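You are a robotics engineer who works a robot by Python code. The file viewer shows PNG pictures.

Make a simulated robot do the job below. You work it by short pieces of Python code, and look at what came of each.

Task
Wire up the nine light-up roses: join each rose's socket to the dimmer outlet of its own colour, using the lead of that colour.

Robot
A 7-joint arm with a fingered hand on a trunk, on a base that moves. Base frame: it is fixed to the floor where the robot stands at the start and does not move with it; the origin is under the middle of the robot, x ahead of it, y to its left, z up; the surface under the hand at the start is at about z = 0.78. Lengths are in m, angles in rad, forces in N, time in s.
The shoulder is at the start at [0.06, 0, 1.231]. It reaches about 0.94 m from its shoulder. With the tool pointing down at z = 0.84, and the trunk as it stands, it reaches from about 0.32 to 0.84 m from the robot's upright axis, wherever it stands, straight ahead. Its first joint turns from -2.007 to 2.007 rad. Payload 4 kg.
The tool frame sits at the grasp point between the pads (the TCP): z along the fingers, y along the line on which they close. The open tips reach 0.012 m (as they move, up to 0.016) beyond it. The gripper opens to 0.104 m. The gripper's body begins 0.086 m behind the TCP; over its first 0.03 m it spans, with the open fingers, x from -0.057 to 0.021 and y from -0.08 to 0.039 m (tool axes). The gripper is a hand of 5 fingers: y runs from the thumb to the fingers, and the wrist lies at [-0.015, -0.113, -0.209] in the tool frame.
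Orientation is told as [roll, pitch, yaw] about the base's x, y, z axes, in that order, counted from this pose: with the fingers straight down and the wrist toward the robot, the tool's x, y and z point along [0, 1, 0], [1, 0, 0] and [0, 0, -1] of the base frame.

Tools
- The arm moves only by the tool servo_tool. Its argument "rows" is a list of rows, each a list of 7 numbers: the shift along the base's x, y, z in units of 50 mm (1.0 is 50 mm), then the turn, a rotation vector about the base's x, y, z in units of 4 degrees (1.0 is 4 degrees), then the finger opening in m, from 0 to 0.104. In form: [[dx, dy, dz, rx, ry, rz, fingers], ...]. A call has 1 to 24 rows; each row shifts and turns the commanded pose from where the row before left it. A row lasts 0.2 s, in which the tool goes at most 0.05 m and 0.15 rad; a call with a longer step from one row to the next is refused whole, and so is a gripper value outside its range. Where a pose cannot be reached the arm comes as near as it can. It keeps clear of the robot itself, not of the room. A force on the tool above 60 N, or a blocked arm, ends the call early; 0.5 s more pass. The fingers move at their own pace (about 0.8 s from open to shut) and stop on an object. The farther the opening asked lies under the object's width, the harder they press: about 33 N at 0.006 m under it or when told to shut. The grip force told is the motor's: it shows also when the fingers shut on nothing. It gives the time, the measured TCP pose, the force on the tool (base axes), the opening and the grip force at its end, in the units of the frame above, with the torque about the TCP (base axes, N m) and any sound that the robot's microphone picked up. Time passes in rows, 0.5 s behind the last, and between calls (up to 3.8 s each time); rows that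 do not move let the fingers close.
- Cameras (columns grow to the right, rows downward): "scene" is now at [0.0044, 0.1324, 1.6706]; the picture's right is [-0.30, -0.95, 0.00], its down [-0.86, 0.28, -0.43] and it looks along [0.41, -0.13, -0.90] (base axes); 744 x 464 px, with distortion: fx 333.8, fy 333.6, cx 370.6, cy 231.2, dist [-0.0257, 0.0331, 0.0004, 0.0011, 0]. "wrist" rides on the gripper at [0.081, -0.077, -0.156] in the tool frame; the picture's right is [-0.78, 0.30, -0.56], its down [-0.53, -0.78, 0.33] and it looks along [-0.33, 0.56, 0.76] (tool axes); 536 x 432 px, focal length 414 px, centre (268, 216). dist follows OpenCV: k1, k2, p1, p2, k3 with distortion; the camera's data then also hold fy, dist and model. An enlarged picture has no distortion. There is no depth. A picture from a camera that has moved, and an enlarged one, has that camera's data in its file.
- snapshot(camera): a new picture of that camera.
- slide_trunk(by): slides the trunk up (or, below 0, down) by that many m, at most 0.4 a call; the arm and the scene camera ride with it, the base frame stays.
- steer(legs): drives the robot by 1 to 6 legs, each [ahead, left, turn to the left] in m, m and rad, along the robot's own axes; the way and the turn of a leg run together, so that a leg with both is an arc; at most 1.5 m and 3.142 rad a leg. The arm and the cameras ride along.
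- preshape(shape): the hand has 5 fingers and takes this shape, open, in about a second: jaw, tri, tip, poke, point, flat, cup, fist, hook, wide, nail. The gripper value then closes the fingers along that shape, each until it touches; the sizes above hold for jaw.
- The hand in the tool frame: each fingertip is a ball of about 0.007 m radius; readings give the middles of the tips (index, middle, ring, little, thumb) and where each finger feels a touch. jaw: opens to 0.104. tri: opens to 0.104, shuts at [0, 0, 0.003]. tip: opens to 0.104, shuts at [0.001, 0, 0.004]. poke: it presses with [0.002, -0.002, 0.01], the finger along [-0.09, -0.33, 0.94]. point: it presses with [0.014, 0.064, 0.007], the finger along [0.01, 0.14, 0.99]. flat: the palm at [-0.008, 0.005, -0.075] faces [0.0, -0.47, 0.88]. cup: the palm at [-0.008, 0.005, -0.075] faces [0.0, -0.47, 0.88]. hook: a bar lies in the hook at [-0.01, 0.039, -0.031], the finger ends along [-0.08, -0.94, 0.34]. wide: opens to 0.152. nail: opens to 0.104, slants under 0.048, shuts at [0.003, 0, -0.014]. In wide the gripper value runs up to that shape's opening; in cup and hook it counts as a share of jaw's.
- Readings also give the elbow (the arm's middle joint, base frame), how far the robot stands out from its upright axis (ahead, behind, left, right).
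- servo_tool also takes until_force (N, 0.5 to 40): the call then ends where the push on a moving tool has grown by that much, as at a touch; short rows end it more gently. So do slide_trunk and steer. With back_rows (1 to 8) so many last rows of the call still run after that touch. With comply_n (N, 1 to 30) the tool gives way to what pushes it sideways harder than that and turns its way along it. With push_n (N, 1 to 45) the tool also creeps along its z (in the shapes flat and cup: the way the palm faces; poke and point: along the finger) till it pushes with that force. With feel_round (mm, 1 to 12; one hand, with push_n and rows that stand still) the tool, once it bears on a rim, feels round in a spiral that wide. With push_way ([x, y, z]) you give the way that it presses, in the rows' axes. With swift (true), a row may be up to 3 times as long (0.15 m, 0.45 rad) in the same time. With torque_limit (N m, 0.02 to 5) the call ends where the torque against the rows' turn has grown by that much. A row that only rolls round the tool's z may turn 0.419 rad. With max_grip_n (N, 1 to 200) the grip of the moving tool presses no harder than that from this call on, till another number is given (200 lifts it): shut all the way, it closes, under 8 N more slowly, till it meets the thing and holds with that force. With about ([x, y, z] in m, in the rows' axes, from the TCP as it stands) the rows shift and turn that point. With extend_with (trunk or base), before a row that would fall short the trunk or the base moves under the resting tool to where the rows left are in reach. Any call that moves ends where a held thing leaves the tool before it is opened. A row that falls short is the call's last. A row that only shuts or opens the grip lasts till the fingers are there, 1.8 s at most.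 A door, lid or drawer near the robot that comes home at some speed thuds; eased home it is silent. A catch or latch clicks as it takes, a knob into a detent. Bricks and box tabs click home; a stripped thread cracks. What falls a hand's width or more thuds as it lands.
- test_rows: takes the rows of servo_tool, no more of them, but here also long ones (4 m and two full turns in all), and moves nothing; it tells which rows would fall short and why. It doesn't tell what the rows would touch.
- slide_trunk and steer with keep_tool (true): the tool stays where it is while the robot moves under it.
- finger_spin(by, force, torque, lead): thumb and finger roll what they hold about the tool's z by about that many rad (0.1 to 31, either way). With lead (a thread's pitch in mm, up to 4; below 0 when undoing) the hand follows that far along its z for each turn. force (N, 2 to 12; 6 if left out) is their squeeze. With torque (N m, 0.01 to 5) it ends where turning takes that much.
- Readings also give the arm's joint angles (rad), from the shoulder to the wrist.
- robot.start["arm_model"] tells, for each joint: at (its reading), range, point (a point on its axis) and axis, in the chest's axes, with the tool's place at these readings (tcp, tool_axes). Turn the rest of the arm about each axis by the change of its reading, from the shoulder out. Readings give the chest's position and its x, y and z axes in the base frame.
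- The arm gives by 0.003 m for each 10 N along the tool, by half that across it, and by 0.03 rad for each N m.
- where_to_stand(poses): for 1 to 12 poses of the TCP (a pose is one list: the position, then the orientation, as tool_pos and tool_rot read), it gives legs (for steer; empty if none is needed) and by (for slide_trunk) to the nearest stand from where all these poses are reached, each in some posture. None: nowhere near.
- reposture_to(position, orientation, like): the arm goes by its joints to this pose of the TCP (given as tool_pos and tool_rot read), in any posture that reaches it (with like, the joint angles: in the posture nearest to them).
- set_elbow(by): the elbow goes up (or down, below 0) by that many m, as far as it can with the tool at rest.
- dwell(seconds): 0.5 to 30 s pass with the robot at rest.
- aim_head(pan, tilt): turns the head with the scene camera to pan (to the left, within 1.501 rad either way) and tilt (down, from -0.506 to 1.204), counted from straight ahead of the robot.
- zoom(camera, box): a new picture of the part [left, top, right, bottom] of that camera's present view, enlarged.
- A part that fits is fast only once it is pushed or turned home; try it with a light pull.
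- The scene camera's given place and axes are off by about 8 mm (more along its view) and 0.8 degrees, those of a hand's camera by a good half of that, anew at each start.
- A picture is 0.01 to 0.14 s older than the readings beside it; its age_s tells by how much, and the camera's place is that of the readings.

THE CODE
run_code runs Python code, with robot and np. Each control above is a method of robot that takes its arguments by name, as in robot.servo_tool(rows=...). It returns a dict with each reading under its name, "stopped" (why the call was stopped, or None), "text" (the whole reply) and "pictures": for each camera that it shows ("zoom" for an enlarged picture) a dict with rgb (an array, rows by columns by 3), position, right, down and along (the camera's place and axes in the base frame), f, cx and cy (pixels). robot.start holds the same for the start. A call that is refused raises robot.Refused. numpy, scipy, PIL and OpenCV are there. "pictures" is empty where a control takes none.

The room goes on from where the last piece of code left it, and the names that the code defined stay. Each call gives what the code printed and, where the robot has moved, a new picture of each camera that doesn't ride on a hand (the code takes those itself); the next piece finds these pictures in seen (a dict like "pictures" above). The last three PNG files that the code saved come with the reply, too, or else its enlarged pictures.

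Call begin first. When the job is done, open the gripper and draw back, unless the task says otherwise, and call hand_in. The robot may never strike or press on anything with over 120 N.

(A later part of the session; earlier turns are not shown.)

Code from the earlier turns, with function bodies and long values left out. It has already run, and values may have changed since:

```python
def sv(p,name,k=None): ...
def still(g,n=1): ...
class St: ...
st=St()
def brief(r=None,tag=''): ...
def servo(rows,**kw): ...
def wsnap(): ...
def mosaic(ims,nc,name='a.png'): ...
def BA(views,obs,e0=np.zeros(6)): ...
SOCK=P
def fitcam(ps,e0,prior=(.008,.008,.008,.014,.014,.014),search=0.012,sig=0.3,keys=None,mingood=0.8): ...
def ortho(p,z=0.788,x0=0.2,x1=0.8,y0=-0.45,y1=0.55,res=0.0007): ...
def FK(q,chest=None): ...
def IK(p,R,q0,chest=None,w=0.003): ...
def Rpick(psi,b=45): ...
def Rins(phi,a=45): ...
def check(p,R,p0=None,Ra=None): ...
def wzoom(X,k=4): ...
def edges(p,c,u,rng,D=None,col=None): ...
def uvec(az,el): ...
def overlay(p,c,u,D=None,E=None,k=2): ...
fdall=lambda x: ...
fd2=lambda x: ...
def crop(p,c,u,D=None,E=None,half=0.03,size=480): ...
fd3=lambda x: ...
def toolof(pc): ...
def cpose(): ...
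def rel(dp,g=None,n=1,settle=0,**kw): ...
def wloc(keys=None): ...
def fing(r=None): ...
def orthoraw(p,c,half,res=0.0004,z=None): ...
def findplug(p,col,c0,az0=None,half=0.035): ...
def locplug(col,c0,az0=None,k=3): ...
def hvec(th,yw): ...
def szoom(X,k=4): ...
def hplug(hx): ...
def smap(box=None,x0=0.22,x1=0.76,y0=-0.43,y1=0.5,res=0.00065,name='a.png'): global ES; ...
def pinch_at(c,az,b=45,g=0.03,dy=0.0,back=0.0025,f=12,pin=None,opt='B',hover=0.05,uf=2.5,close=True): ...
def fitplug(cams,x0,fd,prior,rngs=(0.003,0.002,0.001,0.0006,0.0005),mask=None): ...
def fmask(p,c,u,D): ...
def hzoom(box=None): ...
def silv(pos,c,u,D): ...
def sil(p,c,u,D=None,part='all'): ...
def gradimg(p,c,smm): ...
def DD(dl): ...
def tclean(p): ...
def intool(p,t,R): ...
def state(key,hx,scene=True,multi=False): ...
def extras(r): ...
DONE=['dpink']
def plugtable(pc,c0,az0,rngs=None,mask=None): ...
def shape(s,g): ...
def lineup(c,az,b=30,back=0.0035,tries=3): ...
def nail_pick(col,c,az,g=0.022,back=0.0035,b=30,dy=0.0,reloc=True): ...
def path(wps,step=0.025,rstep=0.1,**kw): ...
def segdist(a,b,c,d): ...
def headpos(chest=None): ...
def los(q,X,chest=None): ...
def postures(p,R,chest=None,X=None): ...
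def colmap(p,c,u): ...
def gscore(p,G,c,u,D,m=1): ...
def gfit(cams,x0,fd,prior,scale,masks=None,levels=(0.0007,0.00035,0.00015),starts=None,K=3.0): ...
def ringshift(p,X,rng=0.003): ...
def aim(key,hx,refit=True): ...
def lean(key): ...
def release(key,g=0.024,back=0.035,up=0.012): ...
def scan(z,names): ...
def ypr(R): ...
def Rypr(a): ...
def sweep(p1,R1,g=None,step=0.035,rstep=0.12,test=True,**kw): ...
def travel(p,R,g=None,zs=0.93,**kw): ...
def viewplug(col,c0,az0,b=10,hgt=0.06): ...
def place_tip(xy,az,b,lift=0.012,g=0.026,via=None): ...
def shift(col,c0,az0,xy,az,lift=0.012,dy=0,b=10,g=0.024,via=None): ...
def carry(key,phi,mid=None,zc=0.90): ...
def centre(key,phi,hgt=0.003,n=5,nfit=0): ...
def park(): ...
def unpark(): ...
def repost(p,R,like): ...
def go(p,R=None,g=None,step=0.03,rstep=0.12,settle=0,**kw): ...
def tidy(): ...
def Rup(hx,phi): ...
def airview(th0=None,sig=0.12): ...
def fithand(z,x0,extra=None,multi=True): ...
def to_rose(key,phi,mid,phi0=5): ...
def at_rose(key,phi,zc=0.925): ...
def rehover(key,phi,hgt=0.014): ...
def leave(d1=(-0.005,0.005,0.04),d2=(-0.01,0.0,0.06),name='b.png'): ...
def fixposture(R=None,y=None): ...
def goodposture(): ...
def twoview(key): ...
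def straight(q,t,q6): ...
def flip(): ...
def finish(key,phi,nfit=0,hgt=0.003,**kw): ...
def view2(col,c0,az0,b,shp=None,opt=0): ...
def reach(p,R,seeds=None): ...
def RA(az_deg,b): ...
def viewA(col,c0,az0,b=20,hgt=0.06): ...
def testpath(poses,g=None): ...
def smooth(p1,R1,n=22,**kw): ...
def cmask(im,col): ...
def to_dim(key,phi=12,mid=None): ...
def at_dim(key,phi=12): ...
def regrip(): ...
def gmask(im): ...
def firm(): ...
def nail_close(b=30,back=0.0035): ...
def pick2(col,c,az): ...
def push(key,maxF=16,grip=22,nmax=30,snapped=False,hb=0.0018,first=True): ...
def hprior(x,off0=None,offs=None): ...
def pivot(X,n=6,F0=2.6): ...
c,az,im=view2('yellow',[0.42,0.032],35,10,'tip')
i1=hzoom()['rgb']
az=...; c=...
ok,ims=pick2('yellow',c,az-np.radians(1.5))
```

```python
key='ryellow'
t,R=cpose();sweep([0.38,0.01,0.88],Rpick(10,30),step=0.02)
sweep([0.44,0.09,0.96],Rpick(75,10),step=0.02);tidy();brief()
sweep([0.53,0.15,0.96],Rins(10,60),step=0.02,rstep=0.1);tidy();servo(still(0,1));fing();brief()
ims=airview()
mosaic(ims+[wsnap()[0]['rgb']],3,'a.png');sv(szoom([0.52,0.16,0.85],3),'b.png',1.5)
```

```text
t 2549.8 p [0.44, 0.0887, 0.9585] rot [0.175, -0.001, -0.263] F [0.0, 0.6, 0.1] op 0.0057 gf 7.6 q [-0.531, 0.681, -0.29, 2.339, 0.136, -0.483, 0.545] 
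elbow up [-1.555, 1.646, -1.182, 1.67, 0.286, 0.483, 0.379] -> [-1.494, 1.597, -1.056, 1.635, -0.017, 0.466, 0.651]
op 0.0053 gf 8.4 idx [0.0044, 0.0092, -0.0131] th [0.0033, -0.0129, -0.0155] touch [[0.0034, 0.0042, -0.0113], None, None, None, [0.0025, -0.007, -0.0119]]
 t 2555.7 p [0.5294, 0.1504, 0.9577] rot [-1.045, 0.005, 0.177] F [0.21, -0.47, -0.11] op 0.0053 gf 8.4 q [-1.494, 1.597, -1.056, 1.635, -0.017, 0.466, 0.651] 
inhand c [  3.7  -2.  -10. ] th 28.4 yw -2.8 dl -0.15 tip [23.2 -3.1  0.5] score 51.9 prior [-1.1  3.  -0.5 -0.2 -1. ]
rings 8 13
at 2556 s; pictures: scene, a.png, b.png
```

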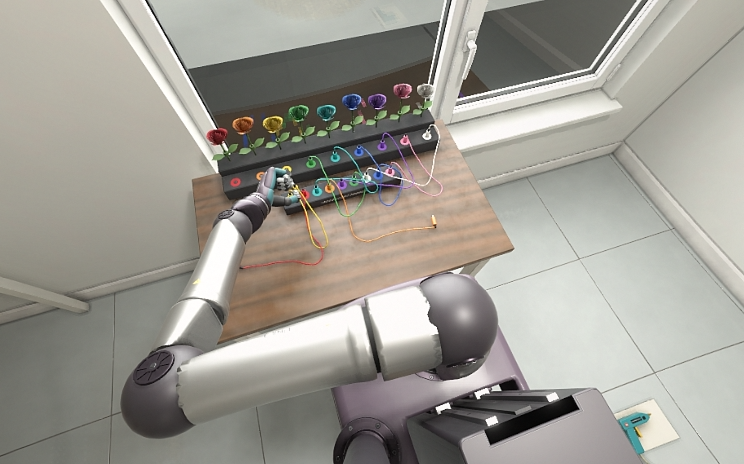

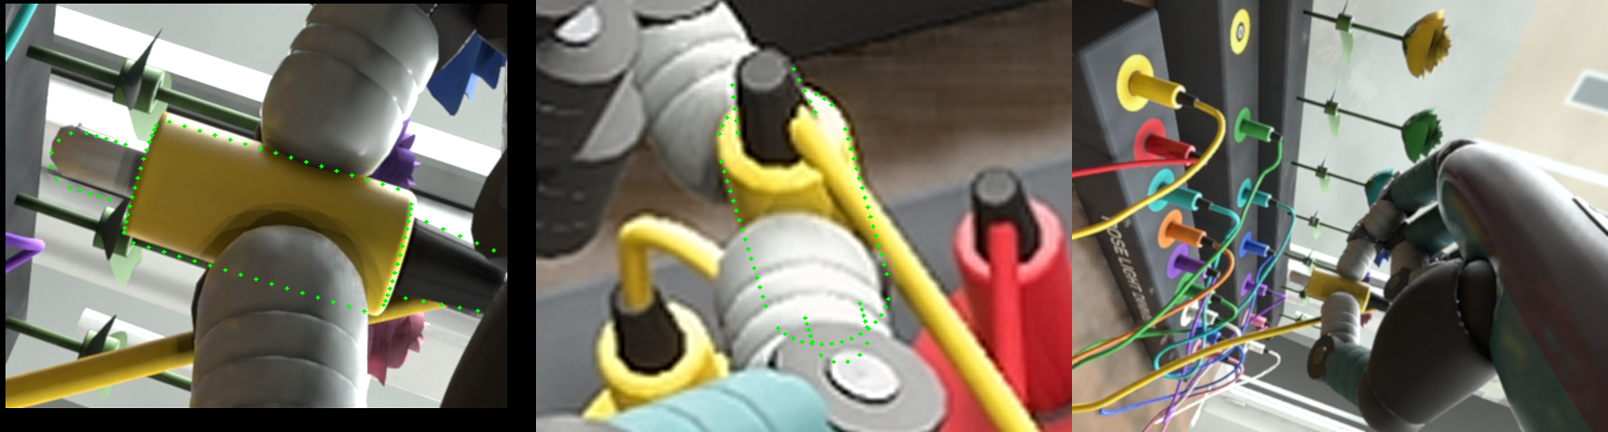

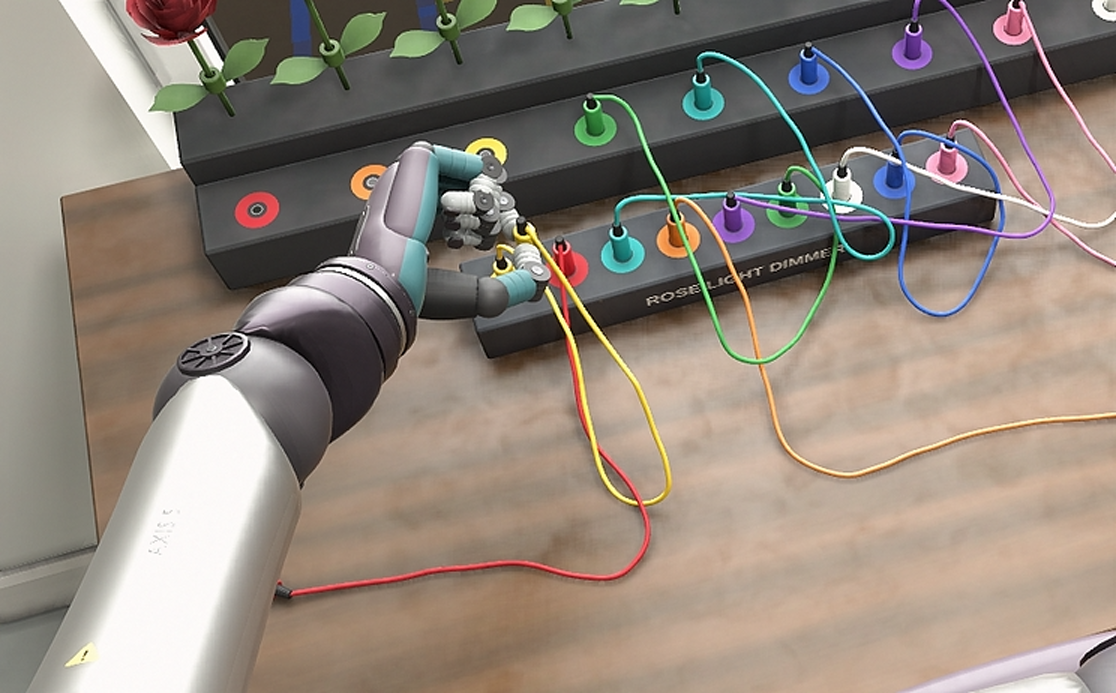

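```python
servo(still(0,1),max_grip_n=6);st.off0=0.0033;st.offs=0.0007
sweep([0.62,SOCK[key][1],0.96],Rins(45,60),step=0.02,rstep=0.08);brief();tidy();fing()
ims=at_rose(key,73,zc=0.96)
mosaic(ims,3,'a.png')
```

```text
t 2558.4 p [0.6198, 0.1762, 0.9583] rot [-1.047, 0.0, 0.78] F [0.6, 0.3, -0.9] op 0.0047 gf 6.2 q [-1.435, 1.775, -1.204, 1.728, -0.084, -0.295, 0.585] 
op 0.0047 gf 6.2 idx [0.0038, 0.0076, -0.013] th [0.0026, -0.0128, -0.0151] touch [[0.0034, 0.0039, -0.0113], None, None, None, [0.0025, -0.0076, -0.0123]]
op 0.0047 gf 6.4 idx [0.0038, 0.0076, -0.013] th [0.0026, -0.0128, -0.0151] touch [[0.0025, 0.0042, -0.0113], None, None, None, [0.0017, -0.0083, -0.0122]]
 t 2566.4 p [0.7093, 0.1762, 0.8633] rot [-1.07, -0.053, 1.279] F [-0.06, -0.36, -0.27] op 0.0047 gf 6.4 q [-0.935, 1.836, -1.012, 1.381, 0.171, -0.92, -0.112] 
inhand c [ 3.5 -2.2 -9.7] th 29.2 yw -1.9 dl -0.12 tip [22.9 -2.9  1.1] score 21.5 prior [-0.3  0.4 -0.3  0.4 -0.8]
tip-socket mm [ 0.5  1.4 11.4] axis [ 0.013  0.015 -1.   ] ringshift mm [1.2 0.2] q 0.27
at 2566 s; pictures: scene, a.png
```

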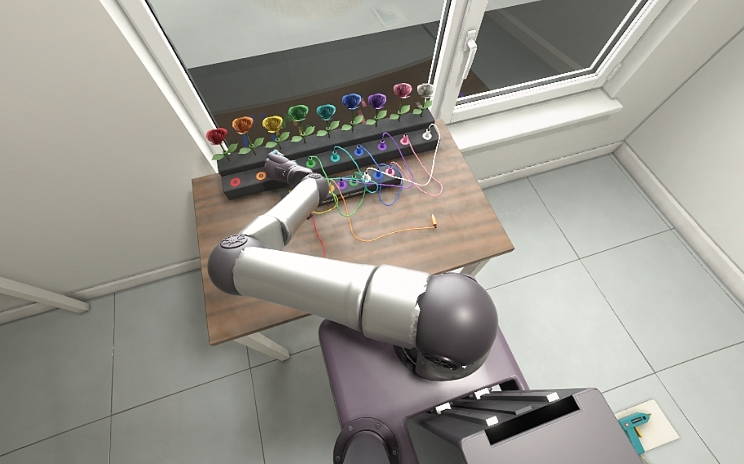

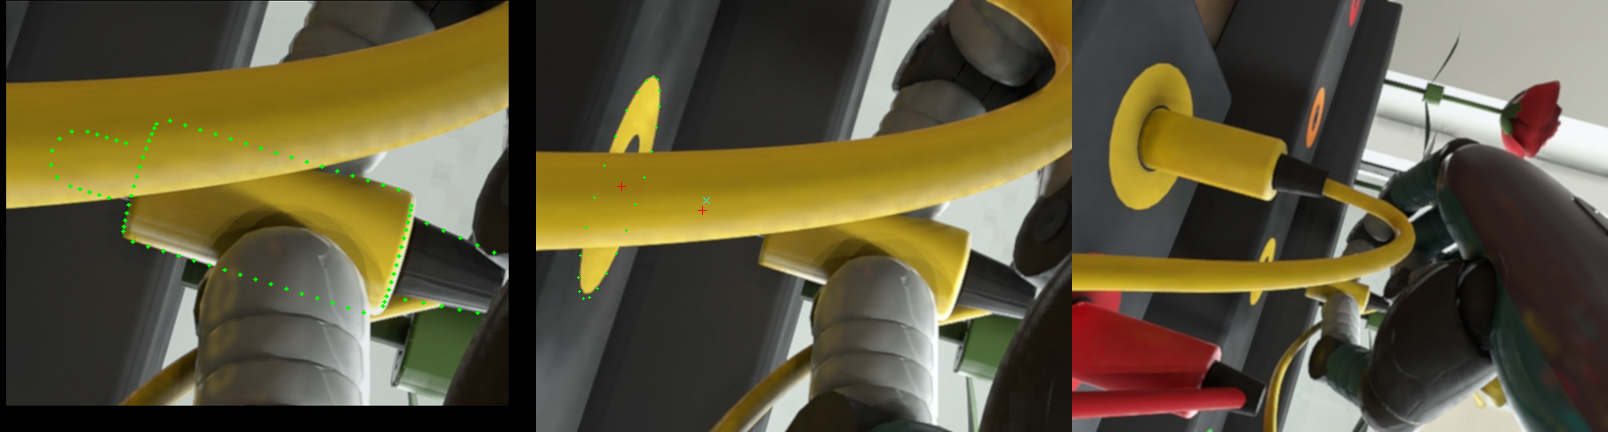

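```python
st.hx[3]=np.radians(28.4);st.th0=st.hx[3]
ims=rehover(key,70.5,hgt=0.011)
mosaic(ims,3,'a.png')
```

```text
op 0.0047 gf 5.8 idx [0.0038, 0.0076, -0.013] th [0.0026, -0.0128, -0.0151] touch [[0.0024, 0.0033, -0.0114], None, None, None, [0.0023, -0.0083, -0.0123]]
inhand c [  3.8  -2.2 -10.1] th 25.9 yw -2.7 dl 0.01 tip [23.7 -3.2 -0.4] score 31.3 prior [-0.3 -0.  -0.5 -1.5  0.1]
tip-socket mm [-1.9 -0.8 10.3] axis [-0.042 -0.002 -0.999] ringshift mm [ 0.  -0.6] q 0.48
at 2568 s; pictures: scene, a.png
```

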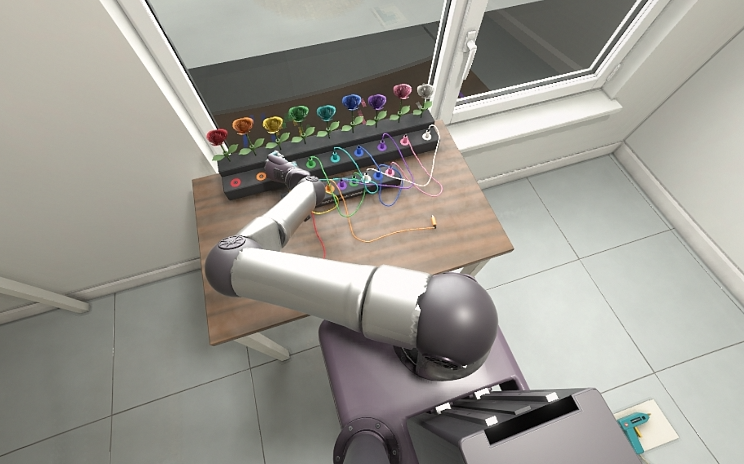

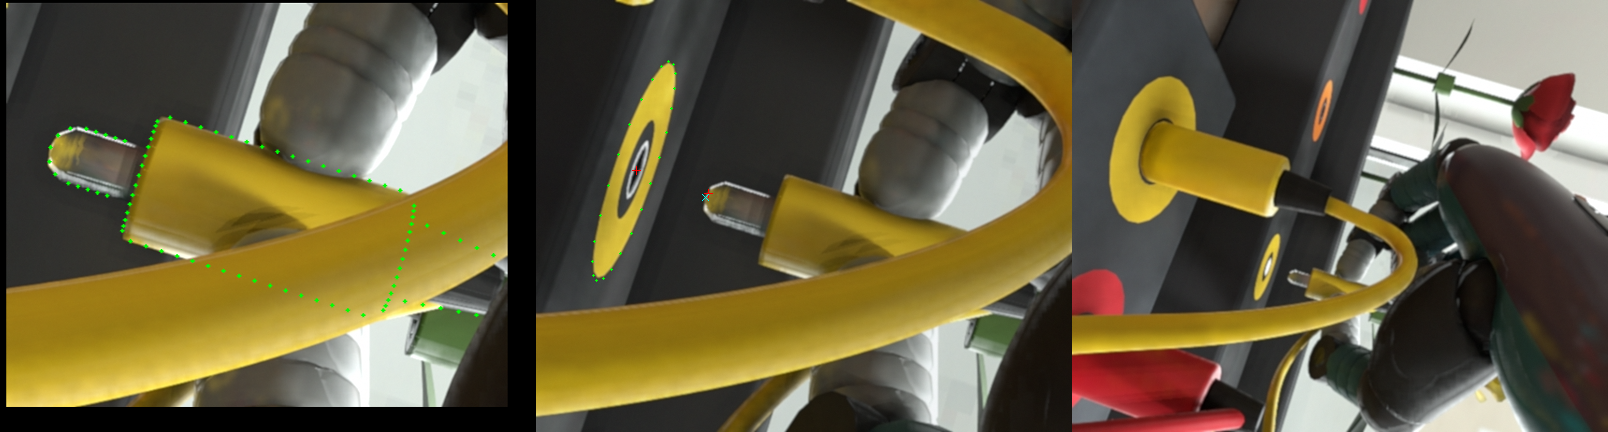

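```python
st.th0=np.radians(27);st.thsig=0.01;st.hx,im=fithand(hzoom(),st.hx,multi=False)
sn,ims=finish(key,70.5,hgt=0.004,back=0.025,up=0.025);print(sn,DONE);brief()
mosaic(ims,3,'a.png')
```

```text
inhand c [  3.8  -2.3 -10.3] th 26.5 yw -2.3 dl 0.02 tip [23.6 -3.2 -0.4] score 31.0 prior [-0.4 -0.2 -0.4 -0.9  0.1]
tip-socket mm [-1.7 -0.8 10.4] axis [-0.03   0.001 -1.   ] ringshift mm [ 0.1 -0.7] q 0.48
tip-socket mm [0.6 0.7 6.2] axis [-0.003  0.001 -1.   ] ringshift mm [0.3 0.3] q 0.47
tip-socket mm [-0.9 -0.2  4.2] axis [-0.005  0.002 -1.   ] ringshift mm [0.4 1.4] q 0.47
tip-socket mm [-0.3 -0.3  3. ] axis [-0.005  0.    -1.   ] ringshift mm [-1. -1.] q 0.47
-1.2:(0.2 0.1 0.0 g6) -2.6:(-0.1 -0.2 0.3 g6) -1.1:(-0.1 -0.1 -0.1 g6) -3.6:(0.1 -0.5 -0.4 g6) -3.7:(0.1 -0.3 0.9 g6) -4.5:(0.7 -0.4 1.8 g6) -5.9:(-0.0 -0.1 3.3 g6) -7.5:(-0.3 0.7 1.6 g6) -8.1:(-0.1 -0.6 3.2 g14) -8.2:(1.0 -1.6 3.8 g14) -8.6:(0.4 -1.7 5.4 g15) -9.1:(0.1 -1.5 6.4 g22) -8.1:(-0.1 -2.4 7.2 g22) -9.5:(-0.4 -1.5 8.9 g21) -10.6:(-0.5 -1.2 8.7 g22) -12.0:(-0.0 -1.2 8.8 g22) -12.2:(-0.8 -1.1 8.2 g22) -13.6:(-0.6 -0.9 7.7 g22)*snap -15.9:(-0.3 -1.3 8.2 g22) -15.9:(-0.3 -1.5 10.0 g22) -16.0:(-0.4 -1.8 12.6 g22)
op 0.0031 gf 21.8 idx [0.004, 0.0083, -0.0128] th [-0.0002, -0.0128, -0.0152] touch [[-0.0005, 0.003, -0.008], None, None, None, [0.001, -0.0074, -0.0088]]
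pull [7.3, 3.72, 1.41, 1.49, 1.15, -0.96, -2.03]
withdrawn None None
True ['dpink', 'rpink', 'dblue', 'dwhite', 'rwhite', 'rblue', 'dgreen', 'rpurple', 'dpurple', 'dorange', 'dteal', 'rteal', 'rgreen', 'dred', 'dyellow', 'ryellow']
 t 2598.3 p [0.687, 0.1829, 0.8659] rot [-1.103, -0.039, 1.228] F [0.3, 0.3, 0.1] op 0.0244 gf 0.0 q [-0.97, 1.759, -0.885, 1.452, 0.255, -0.901, -0.298]
at 2598 s; pictures: scene, a.png
```

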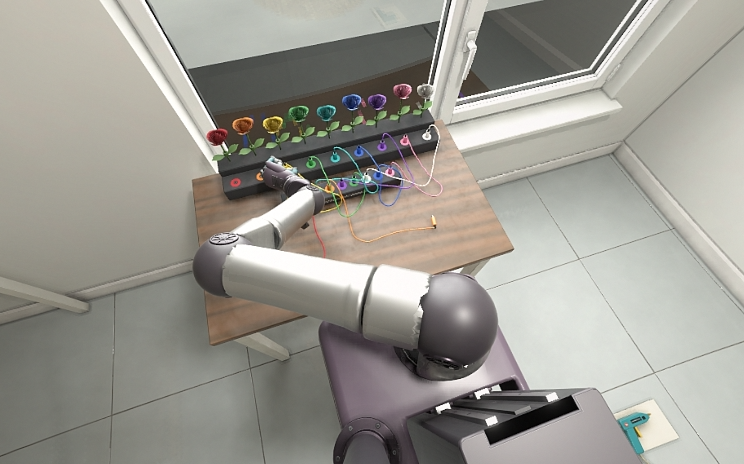

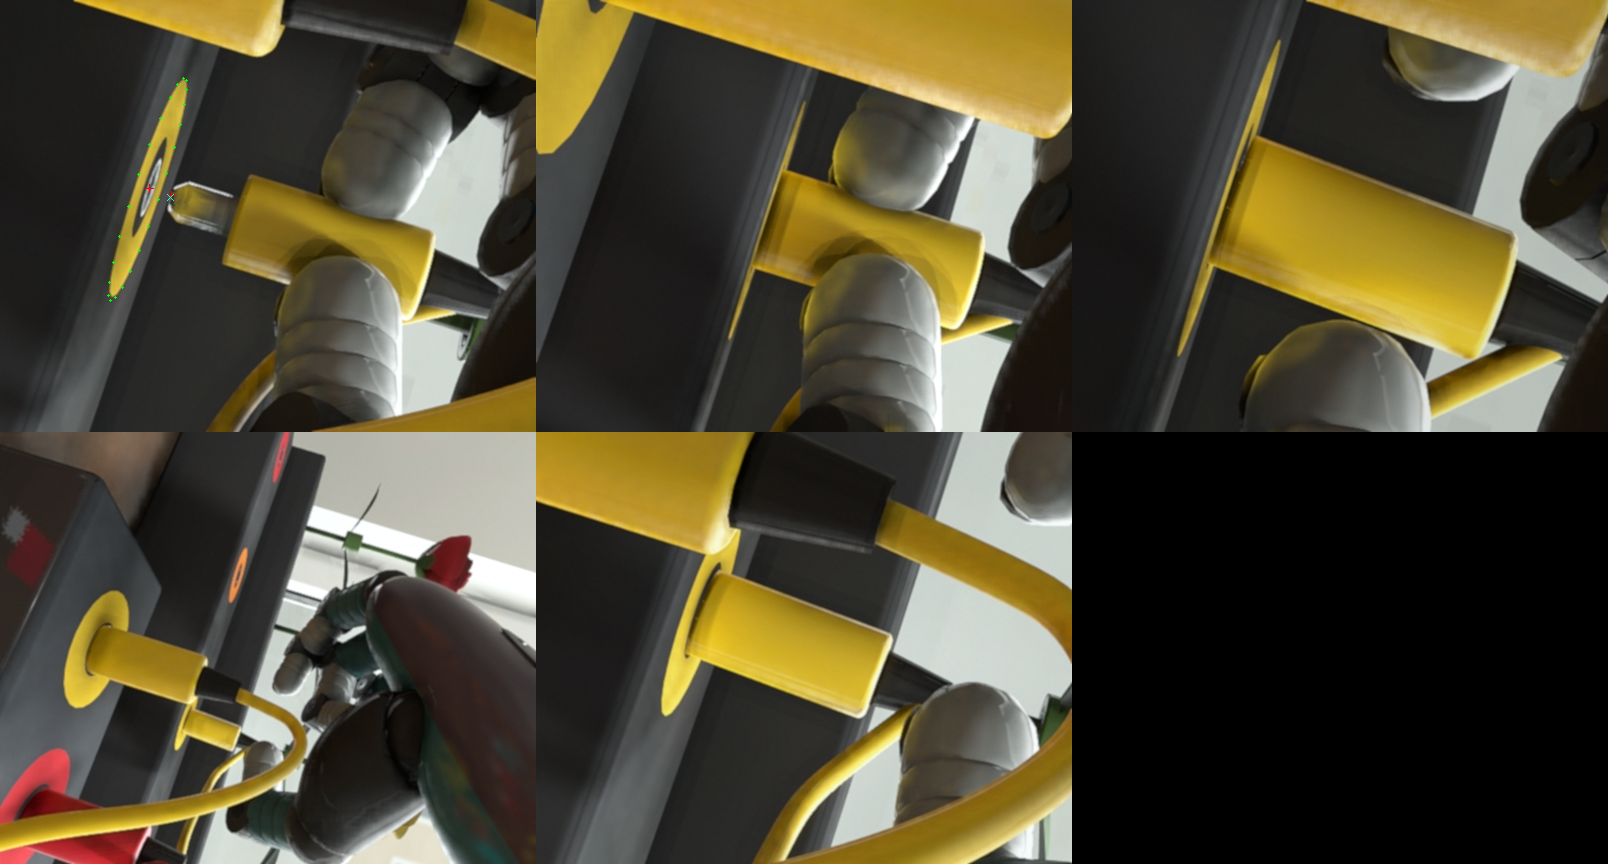

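```python
st.off0=0.0023;st.offs=0.0006
if leave(d1=(-0.008,0.008,0.03),d2=(-0.02,0.005,0.08)): 
    sweep([0.5,0.12,1.02],Rins(20,30));goodposture()
    park(); smap();brief()
```

```text
None None
None None
 t 2614.5 p [0.2191, -0.4486, 0.9988] rot [0.003, 0.002, -0.698] F [-0.17, 0.1, 0.27] op 0.0244 gf 0.1 q [1.173, 0.696, -0.29, 1.95, -1.484, -0.557, 0.984]
at 2615 s; pictures: scene, b.png, a.png
```

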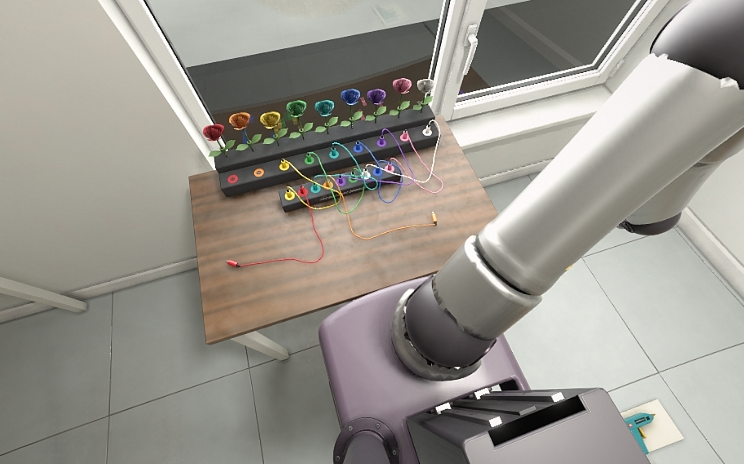

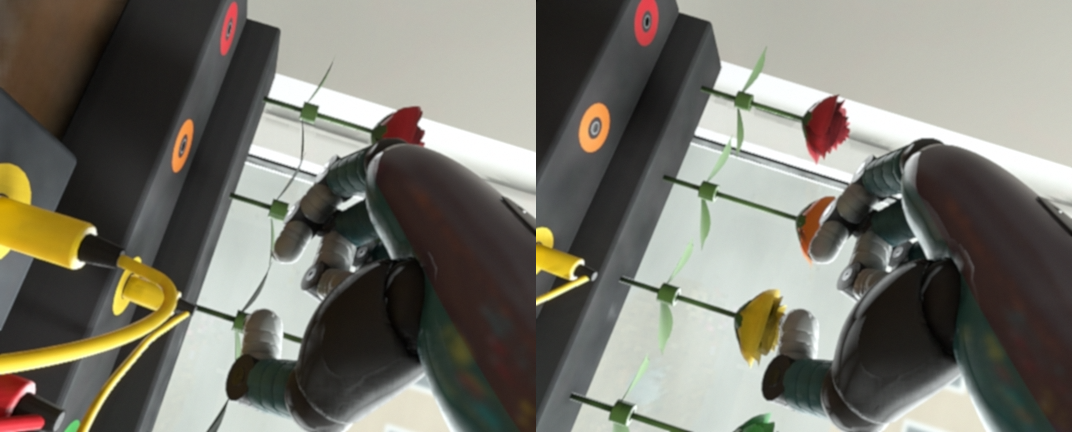

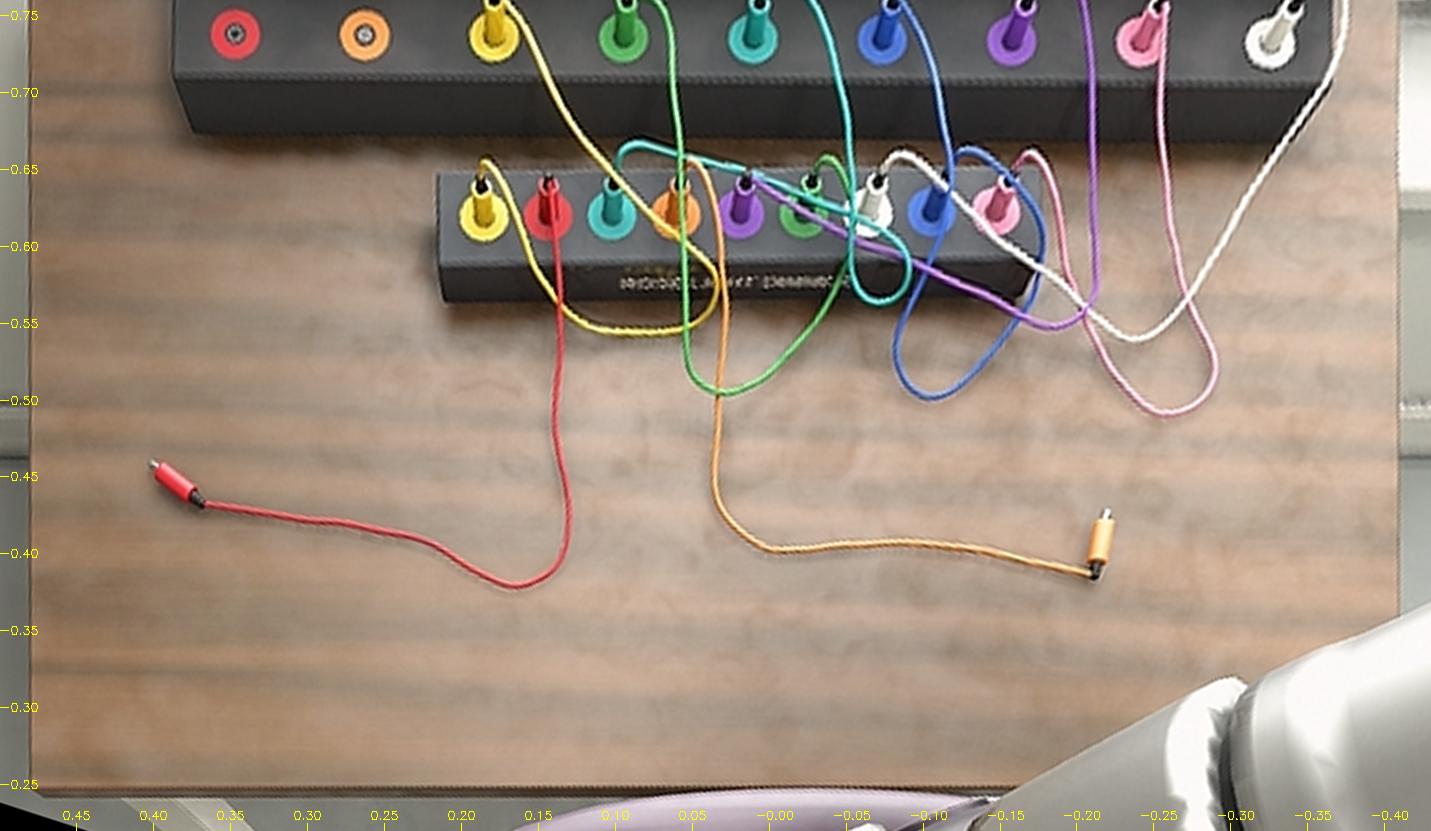

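```python
unpark();goodposture()
c,az,im=view2('orange',[0.41,-0.214],-9,30,'nail')
if c is not None and st.r['joint angles'][5]<0:
    ok,ims=pick2('orange',c,az)
    mosaic([im]+ims+[wsnap()[0]['rgb']],2,'a.png')
```

```text
plug orange [ 0.4052 -0.2132  0.7876] az -10.7 inl 33.6 seed [ 0.4056 -0.2133] -10.4 area 342 rings 0
 t 2622.9 p [0.3913, -0.1945, 0.8481] rot [0.519, 0.0, -1.731] F [-0.56, 0.15, 0.39] op 0.0402 gf 0.1 q [0.054, 1.204, -0.183, 2.192, 0.721, -0.838, 1.175] 
down at [-1.381   0.5046 -1.0637] []
op 0.0212 gf 0.1 idx [0.0029, 0.0177, -0.0139] th [0.0017, -0.018, -0.0144] touch None
lineup: along 1.2 left 1.1 yaw -0.0 score 52.9
op 0.0073 gf 2.9 idx [0.0039, 0.0102, -0.0143] th [0.0026, -0.0132, -0.0155] touch [[0.0033, 0.0054, -0.0112], None, None, None, [0.0019, -0.0072, -0.0143]]
inhand c [  5.8  -1.6 -10.6] th 29.8 yw -2.1 dl 0.01 tip [25.1 -2.4  0.4] score 31.6 prior [-0.9  0.2 -0.4 -0.2  0. ]
weak grip, again
 t 2635.5 p [0.4067, -0.2153, 0.7756] rot [0.526, 0.004, -1.755] F [1.0, -0.1, 1.3] op 0.0074 gf 4.7 q [0.115, 1.422, -0.168, 1.976, 0.721, -0.843, 1.183] STOP stopped in row 7: the force on the tool changed by as much as was asked; the commanded pose now lies on the row's line, as far along as the tool got
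op 0.0184 gf 0.0 idx [0.0024, 0.0159, -0.0138] th [0.0032, -0.0169, -0.0155] touch None
op 0.0072 gf 7.8 idx [0.0031, 0.0104, -0.0138] th [0.0019, -0.0124, -0.0156] touch [[0.003, 0.0047, -0.0132], None, None, None, [0.0032, -0.0075, -0.0133]]
inhand c [  5.4  -1.1 -10.5] th 29.6 yw -3.8 dl 0.08 tip [24.7 -2.5  0.5] score 31.9 prior [-0.7 -0.1 -0.7 -0.4  0.5]
True
 t 2642.1 p [0.4052, -0.2168, 0.7957] rot [0.527, 0.003, -1.756] F [1.0, 0.6, -0.5] op 0.0072 gf 7.8 q [0.115, 1.36, -0.176, 2.026, 0.714, -0.834, 1.176]
at 2642 s; pictures: scene, a.png
```

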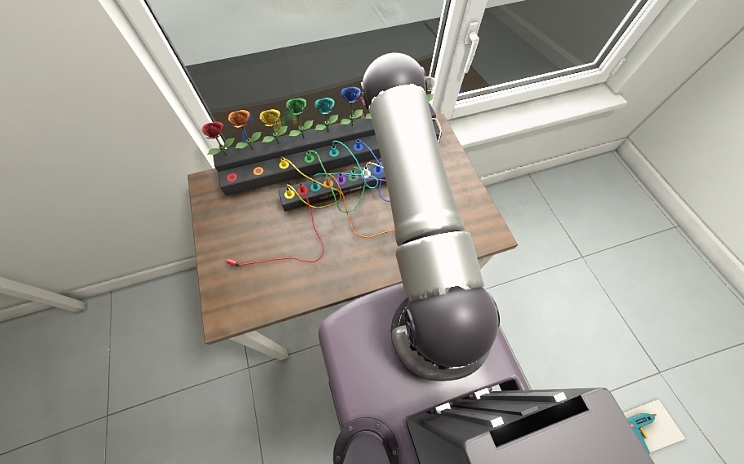

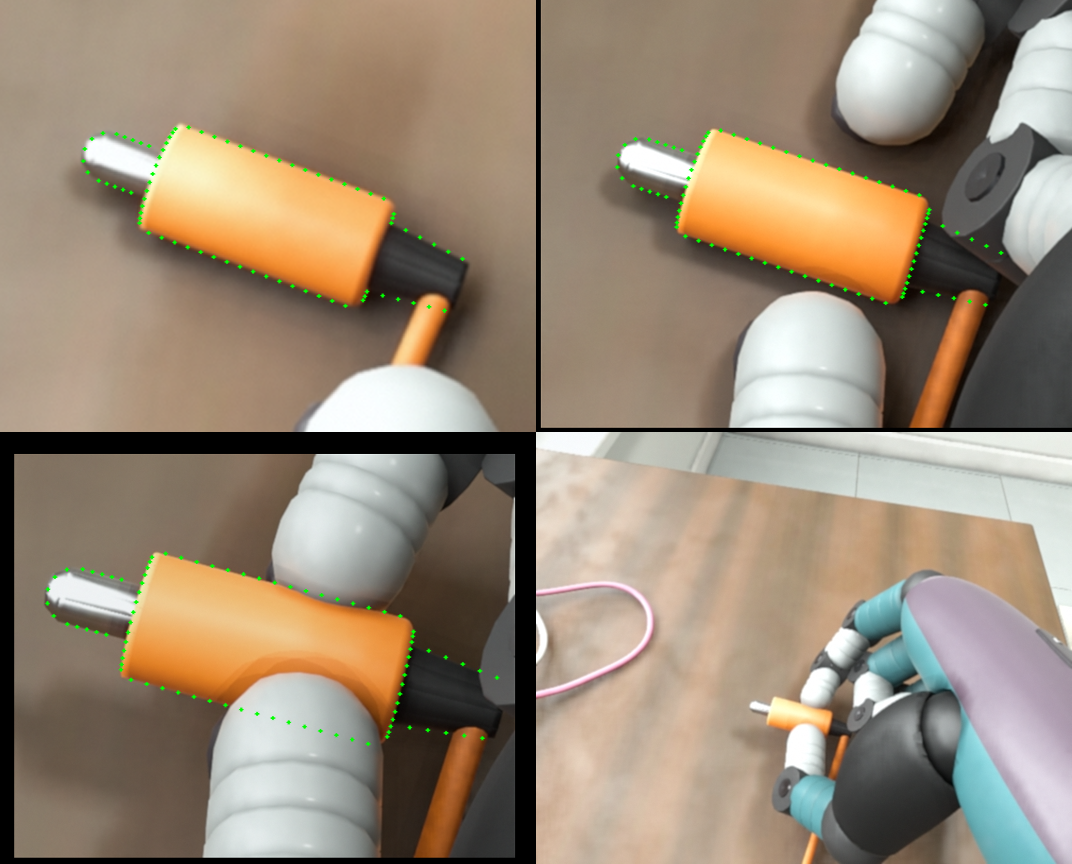

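```python
key='rorange'
t,R=cpose();sweep([0.40,-0.19,0.87],Rpick(10,30),step=0.02)
sweep([0.40,-0.02,0.93],Rpick(70,20),step=0.02);tidy();brief()
sweep([0.43,0.20,0.92],Rpick(95,15),step=0.02);tidy();brief();fing()
sweep([0.53,0.26,0.93],Rins(15,60),step=0.02,rstep=0.1);tidy();servo(still(0,1));fing();brief()
ims=airview()
mosaic(ims+[wsnap()[0]['rgb']],3,'a.png');sv(szoom([0.55,0.16,0.85],3),'b.png',1.5)
```

```text
t 2646.1 p [0.3997, -0.0191, 0.9297] rot [0.347, -0.001, -0.343] F [0.5, -0.7, -0.1] op 0.0071 gf 8.0 q [-0.094, 0.88, -0.37, 2.445, -0.445, -0.956, 0.831] 
 t 2649.6 p [0.4308, 0.1992, 0.9193] rot [0.268, 0.0, 0.088] F [0.2, 0.5, -0.4] op 0.007 gf 7.9 q [-0.625, 0.843, -0.206, 2.227, -0.136, -0.616, 0.682] 
op 0.007 gf 7.9 idx [0.0044, 0.0089, -0.0142] th [0.0024, -0.0121, -0.0152] touch [[0.0034, 0.0042, -0.0121], None, None, None, [0.0022, -0.0065, -0.0137]]
elbow up [-1.567, 1.669, -1.141, 1.382, 0.131, 0.681, 0.541] -> [-1.063, 1.244, -0.237, 1.384, -1.222, 1.038, 1.288]
op 0.007 gf 8.3 idx [0.0044, 0.0089, -0.0142] th [0.0034, -0.0125, -0.0161] touch [[0.0031, 0.0045, -0.0111], None, None, None, [0.003, -0.0068, -0.0115]]
 t 2655.2 p [0.5307, 0.2613, 0.9291] rot [-1.056, -0.001, 0.265] F [0.14, 0.24, -0.12] op 0.007 gf 8.3 q [-1.063, 1.246, -0.237, 1.384, -1.22, 1.037, 1.288] 
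inhand c [  6.   -1.4 -10.2] th 27.2 yw -2.6 dl -0.07 tip [25.8 -2.4 -0.1] score 49.2 prior [-0.2  1.8 -0.4 -0.3 -0.4]
rings 5 11
at 2655 s; pictures: scene, a.png, b.png
```

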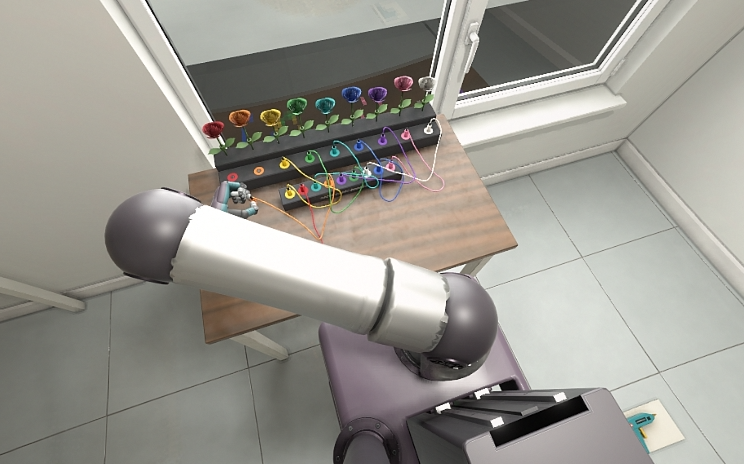

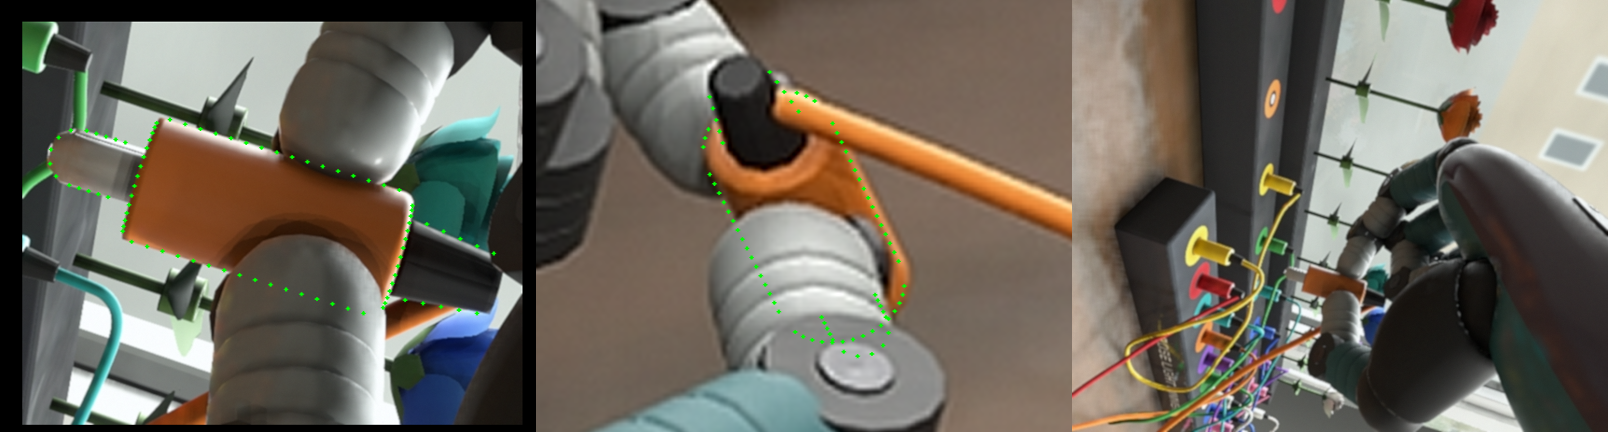

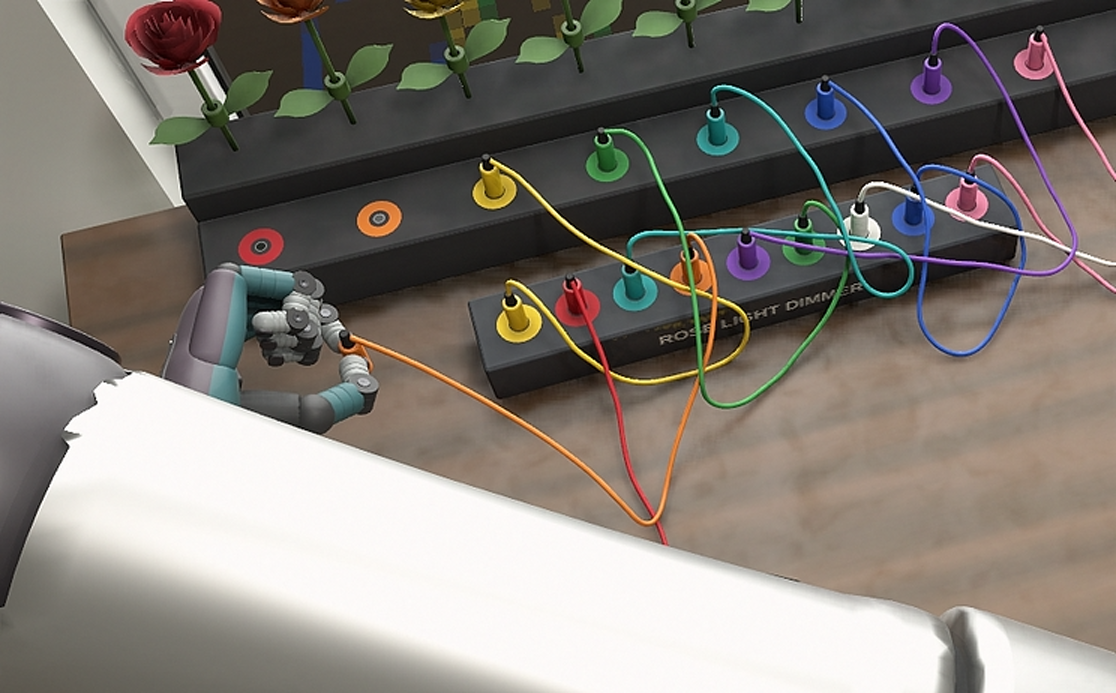

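```python
import inspect
print(DONE, key, SOCK[key], SOCK['rred'])
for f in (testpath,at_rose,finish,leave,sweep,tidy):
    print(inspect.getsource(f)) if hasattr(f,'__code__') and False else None
brief()
print(testpath([([0.62,SOCK[key][1],0.96],Rins(45,60)),([0.68,SOCK[key][1],0.96],Rins(73,60)),([0.70,SOCK[key][1],0.87],Rins(73,60))]))
```

```text
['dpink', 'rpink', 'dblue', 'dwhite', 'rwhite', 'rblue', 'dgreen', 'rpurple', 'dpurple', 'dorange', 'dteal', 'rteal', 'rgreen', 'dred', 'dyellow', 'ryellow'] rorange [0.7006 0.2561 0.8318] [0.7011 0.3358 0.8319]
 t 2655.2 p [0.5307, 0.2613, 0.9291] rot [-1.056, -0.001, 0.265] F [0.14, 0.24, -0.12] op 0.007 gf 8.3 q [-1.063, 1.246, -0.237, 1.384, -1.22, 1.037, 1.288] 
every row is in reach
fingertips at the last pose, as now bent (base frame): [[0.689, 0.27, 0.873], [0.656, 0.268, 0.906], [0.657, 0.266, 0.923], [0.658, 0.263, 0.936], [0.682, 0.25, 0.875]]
at 2655 s; pictures: scene
```

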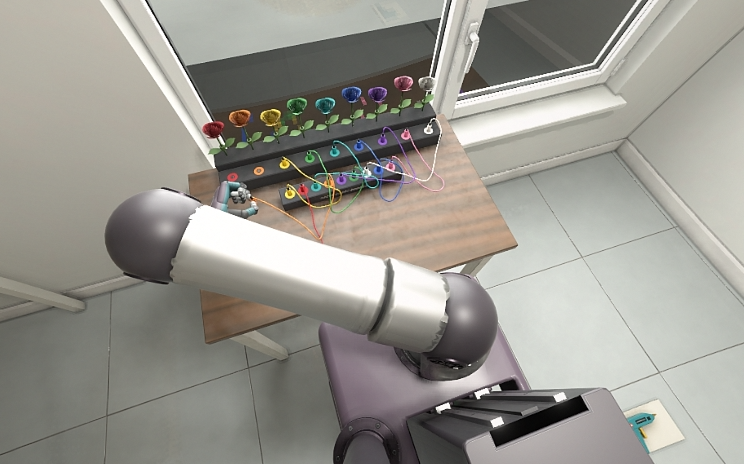

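```python
servo(still(0,1),max_grip_n=6)
sweep([0.62,SOCK[key][1],0.96],Rins(45,60),step=0.02,rstep=0.08)
brief()
print(testpath([([0.66,SOCK[key][1],0.96],Rins(73,60)),([0.70,SOCK[key][1],0.96],Rins(73,60)),([0.70,SOCK[key][1],0.87],Rins(73,60))]))
wsnap()
```

```text
t 2657.6 p [0.6195, 0.2566, 0.9578] rot [-1.041, 0.002, 0.778] F [-0.5, -0.1, 0.4] op 0.0062 gf 5.9 q [-1.045, 1.168, -0.471, 1.592, -1.997, 0.574, 1.724] 
would fall short: row 1, 2, 3 (row 1: joint 5 at its end (1 is at the shoulder); short by 0.009 m and 0.122 rad; another posture of the arm reaches the last pose; with extend_with the robot looks for a place from which the rows are in reach)
fingertips at the last pose, as now bent (base frame): [[0.687, 0.268, 0.874], [0.654, 0.267, 0.907], [0.655, 0.264, 0.925], [0.656, 0.262, 0.938], [0.681, 0.248, 0.875]]
at 2658 s; pictures: scene
```

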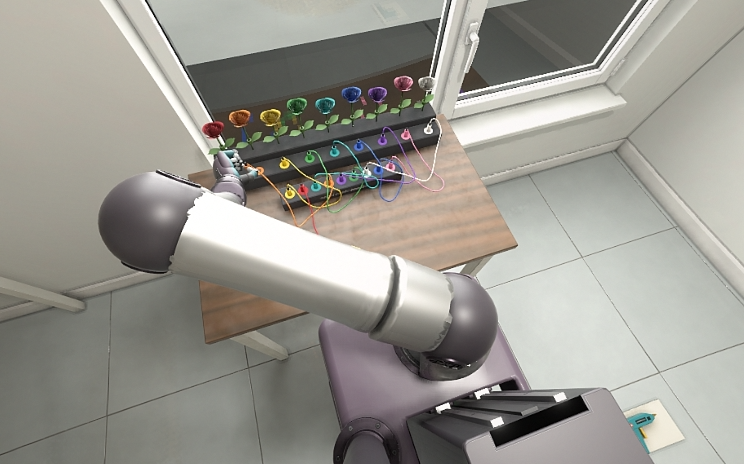

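```python
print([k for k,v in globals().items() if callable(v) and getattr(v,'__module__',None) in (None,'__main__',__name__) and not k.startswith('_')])
am=robot.start['arm_model']; print(am)
r=robot.dwell(seconds=0.5); print(r['text'])
```

```text
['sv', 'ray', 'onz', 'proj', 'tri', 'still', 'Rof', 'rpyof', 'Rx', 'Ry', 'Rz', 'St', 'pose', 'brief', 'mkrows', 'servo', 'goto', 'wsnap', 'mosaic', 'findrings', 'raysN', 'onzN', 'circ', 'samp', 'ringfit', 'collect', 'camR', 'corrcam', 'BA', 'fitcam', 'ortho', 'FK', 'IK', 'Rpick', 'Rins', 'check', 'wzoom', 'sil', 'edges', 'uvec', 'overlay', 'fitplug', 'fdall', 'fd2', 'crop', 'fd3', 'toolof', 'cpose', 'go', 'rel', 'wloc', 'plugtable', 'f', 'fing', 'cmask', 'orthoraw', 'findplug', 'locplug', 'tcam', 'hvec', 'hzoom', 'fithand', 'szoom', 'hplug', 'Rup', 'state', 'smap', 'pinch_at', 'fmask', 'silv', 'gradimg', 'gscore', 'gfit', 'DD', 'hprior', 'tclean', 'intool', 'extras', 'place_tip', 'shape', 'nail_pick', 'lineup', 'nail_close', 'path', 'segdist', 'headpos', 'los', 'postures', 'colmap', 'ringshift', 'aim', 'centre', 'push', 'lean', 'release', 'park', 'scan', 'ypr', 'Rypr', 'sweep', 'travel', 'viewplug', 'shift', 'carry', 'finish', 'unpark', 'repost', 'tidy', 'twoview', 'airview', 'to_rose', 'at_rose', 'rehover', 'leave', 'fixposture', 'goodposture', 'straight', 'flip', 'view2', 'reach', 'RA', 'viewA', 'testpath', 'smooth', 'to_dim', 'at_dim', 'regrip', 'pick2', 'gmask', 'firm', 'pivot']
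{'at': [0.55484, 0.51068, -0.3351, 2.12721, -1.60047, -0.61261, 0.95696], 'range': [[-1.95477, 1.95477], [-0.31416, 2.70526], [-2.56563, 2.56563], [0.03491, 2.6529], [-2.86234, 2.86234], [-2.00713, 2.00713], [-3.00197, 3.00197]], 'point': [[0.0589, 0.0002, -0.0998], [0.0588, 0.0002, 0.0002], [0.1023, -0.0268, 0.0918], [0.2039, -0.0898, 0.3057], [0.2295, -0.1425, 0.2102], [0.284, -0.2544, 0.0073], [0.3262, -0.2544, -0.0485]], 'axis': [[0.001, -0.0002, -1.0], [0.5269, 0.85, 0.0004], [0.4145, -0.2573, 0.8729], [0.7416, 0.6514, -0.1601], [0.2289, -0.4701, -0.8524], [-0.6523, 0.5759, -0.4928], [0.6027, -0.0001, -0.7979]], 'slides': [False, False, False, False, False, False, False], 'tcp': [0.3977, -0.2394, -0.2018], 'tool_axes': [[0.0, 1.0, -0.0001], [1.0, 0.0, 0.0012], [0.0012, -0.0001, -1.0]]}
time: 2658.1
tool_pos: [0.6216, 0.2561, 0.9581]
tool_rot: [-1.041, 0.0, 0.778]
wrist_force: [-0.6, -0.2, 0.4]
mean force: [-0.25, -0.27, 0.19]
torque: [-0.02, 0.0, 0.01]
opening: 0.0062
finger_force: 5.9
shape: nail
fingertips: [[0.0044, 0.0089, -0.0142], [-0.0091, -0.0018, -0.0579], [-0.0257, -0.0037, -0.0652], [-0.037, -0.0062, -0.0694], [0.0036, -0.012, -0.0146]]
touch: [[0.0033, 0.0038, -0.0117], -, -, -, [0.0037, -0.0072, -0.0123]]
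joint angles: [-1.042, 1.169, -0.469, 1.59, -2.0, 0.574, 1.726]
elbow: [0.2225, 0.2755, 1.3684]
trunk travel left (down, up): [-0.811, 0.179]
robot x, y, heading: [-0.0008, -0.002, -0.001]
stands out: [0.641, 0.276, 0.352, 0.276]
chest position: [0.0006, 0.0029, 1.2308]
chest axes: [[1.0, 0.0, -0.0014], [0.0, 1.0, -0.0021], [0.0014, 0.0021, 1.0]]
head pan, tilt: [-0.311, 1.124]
at 2658 s; pictures: scene
```

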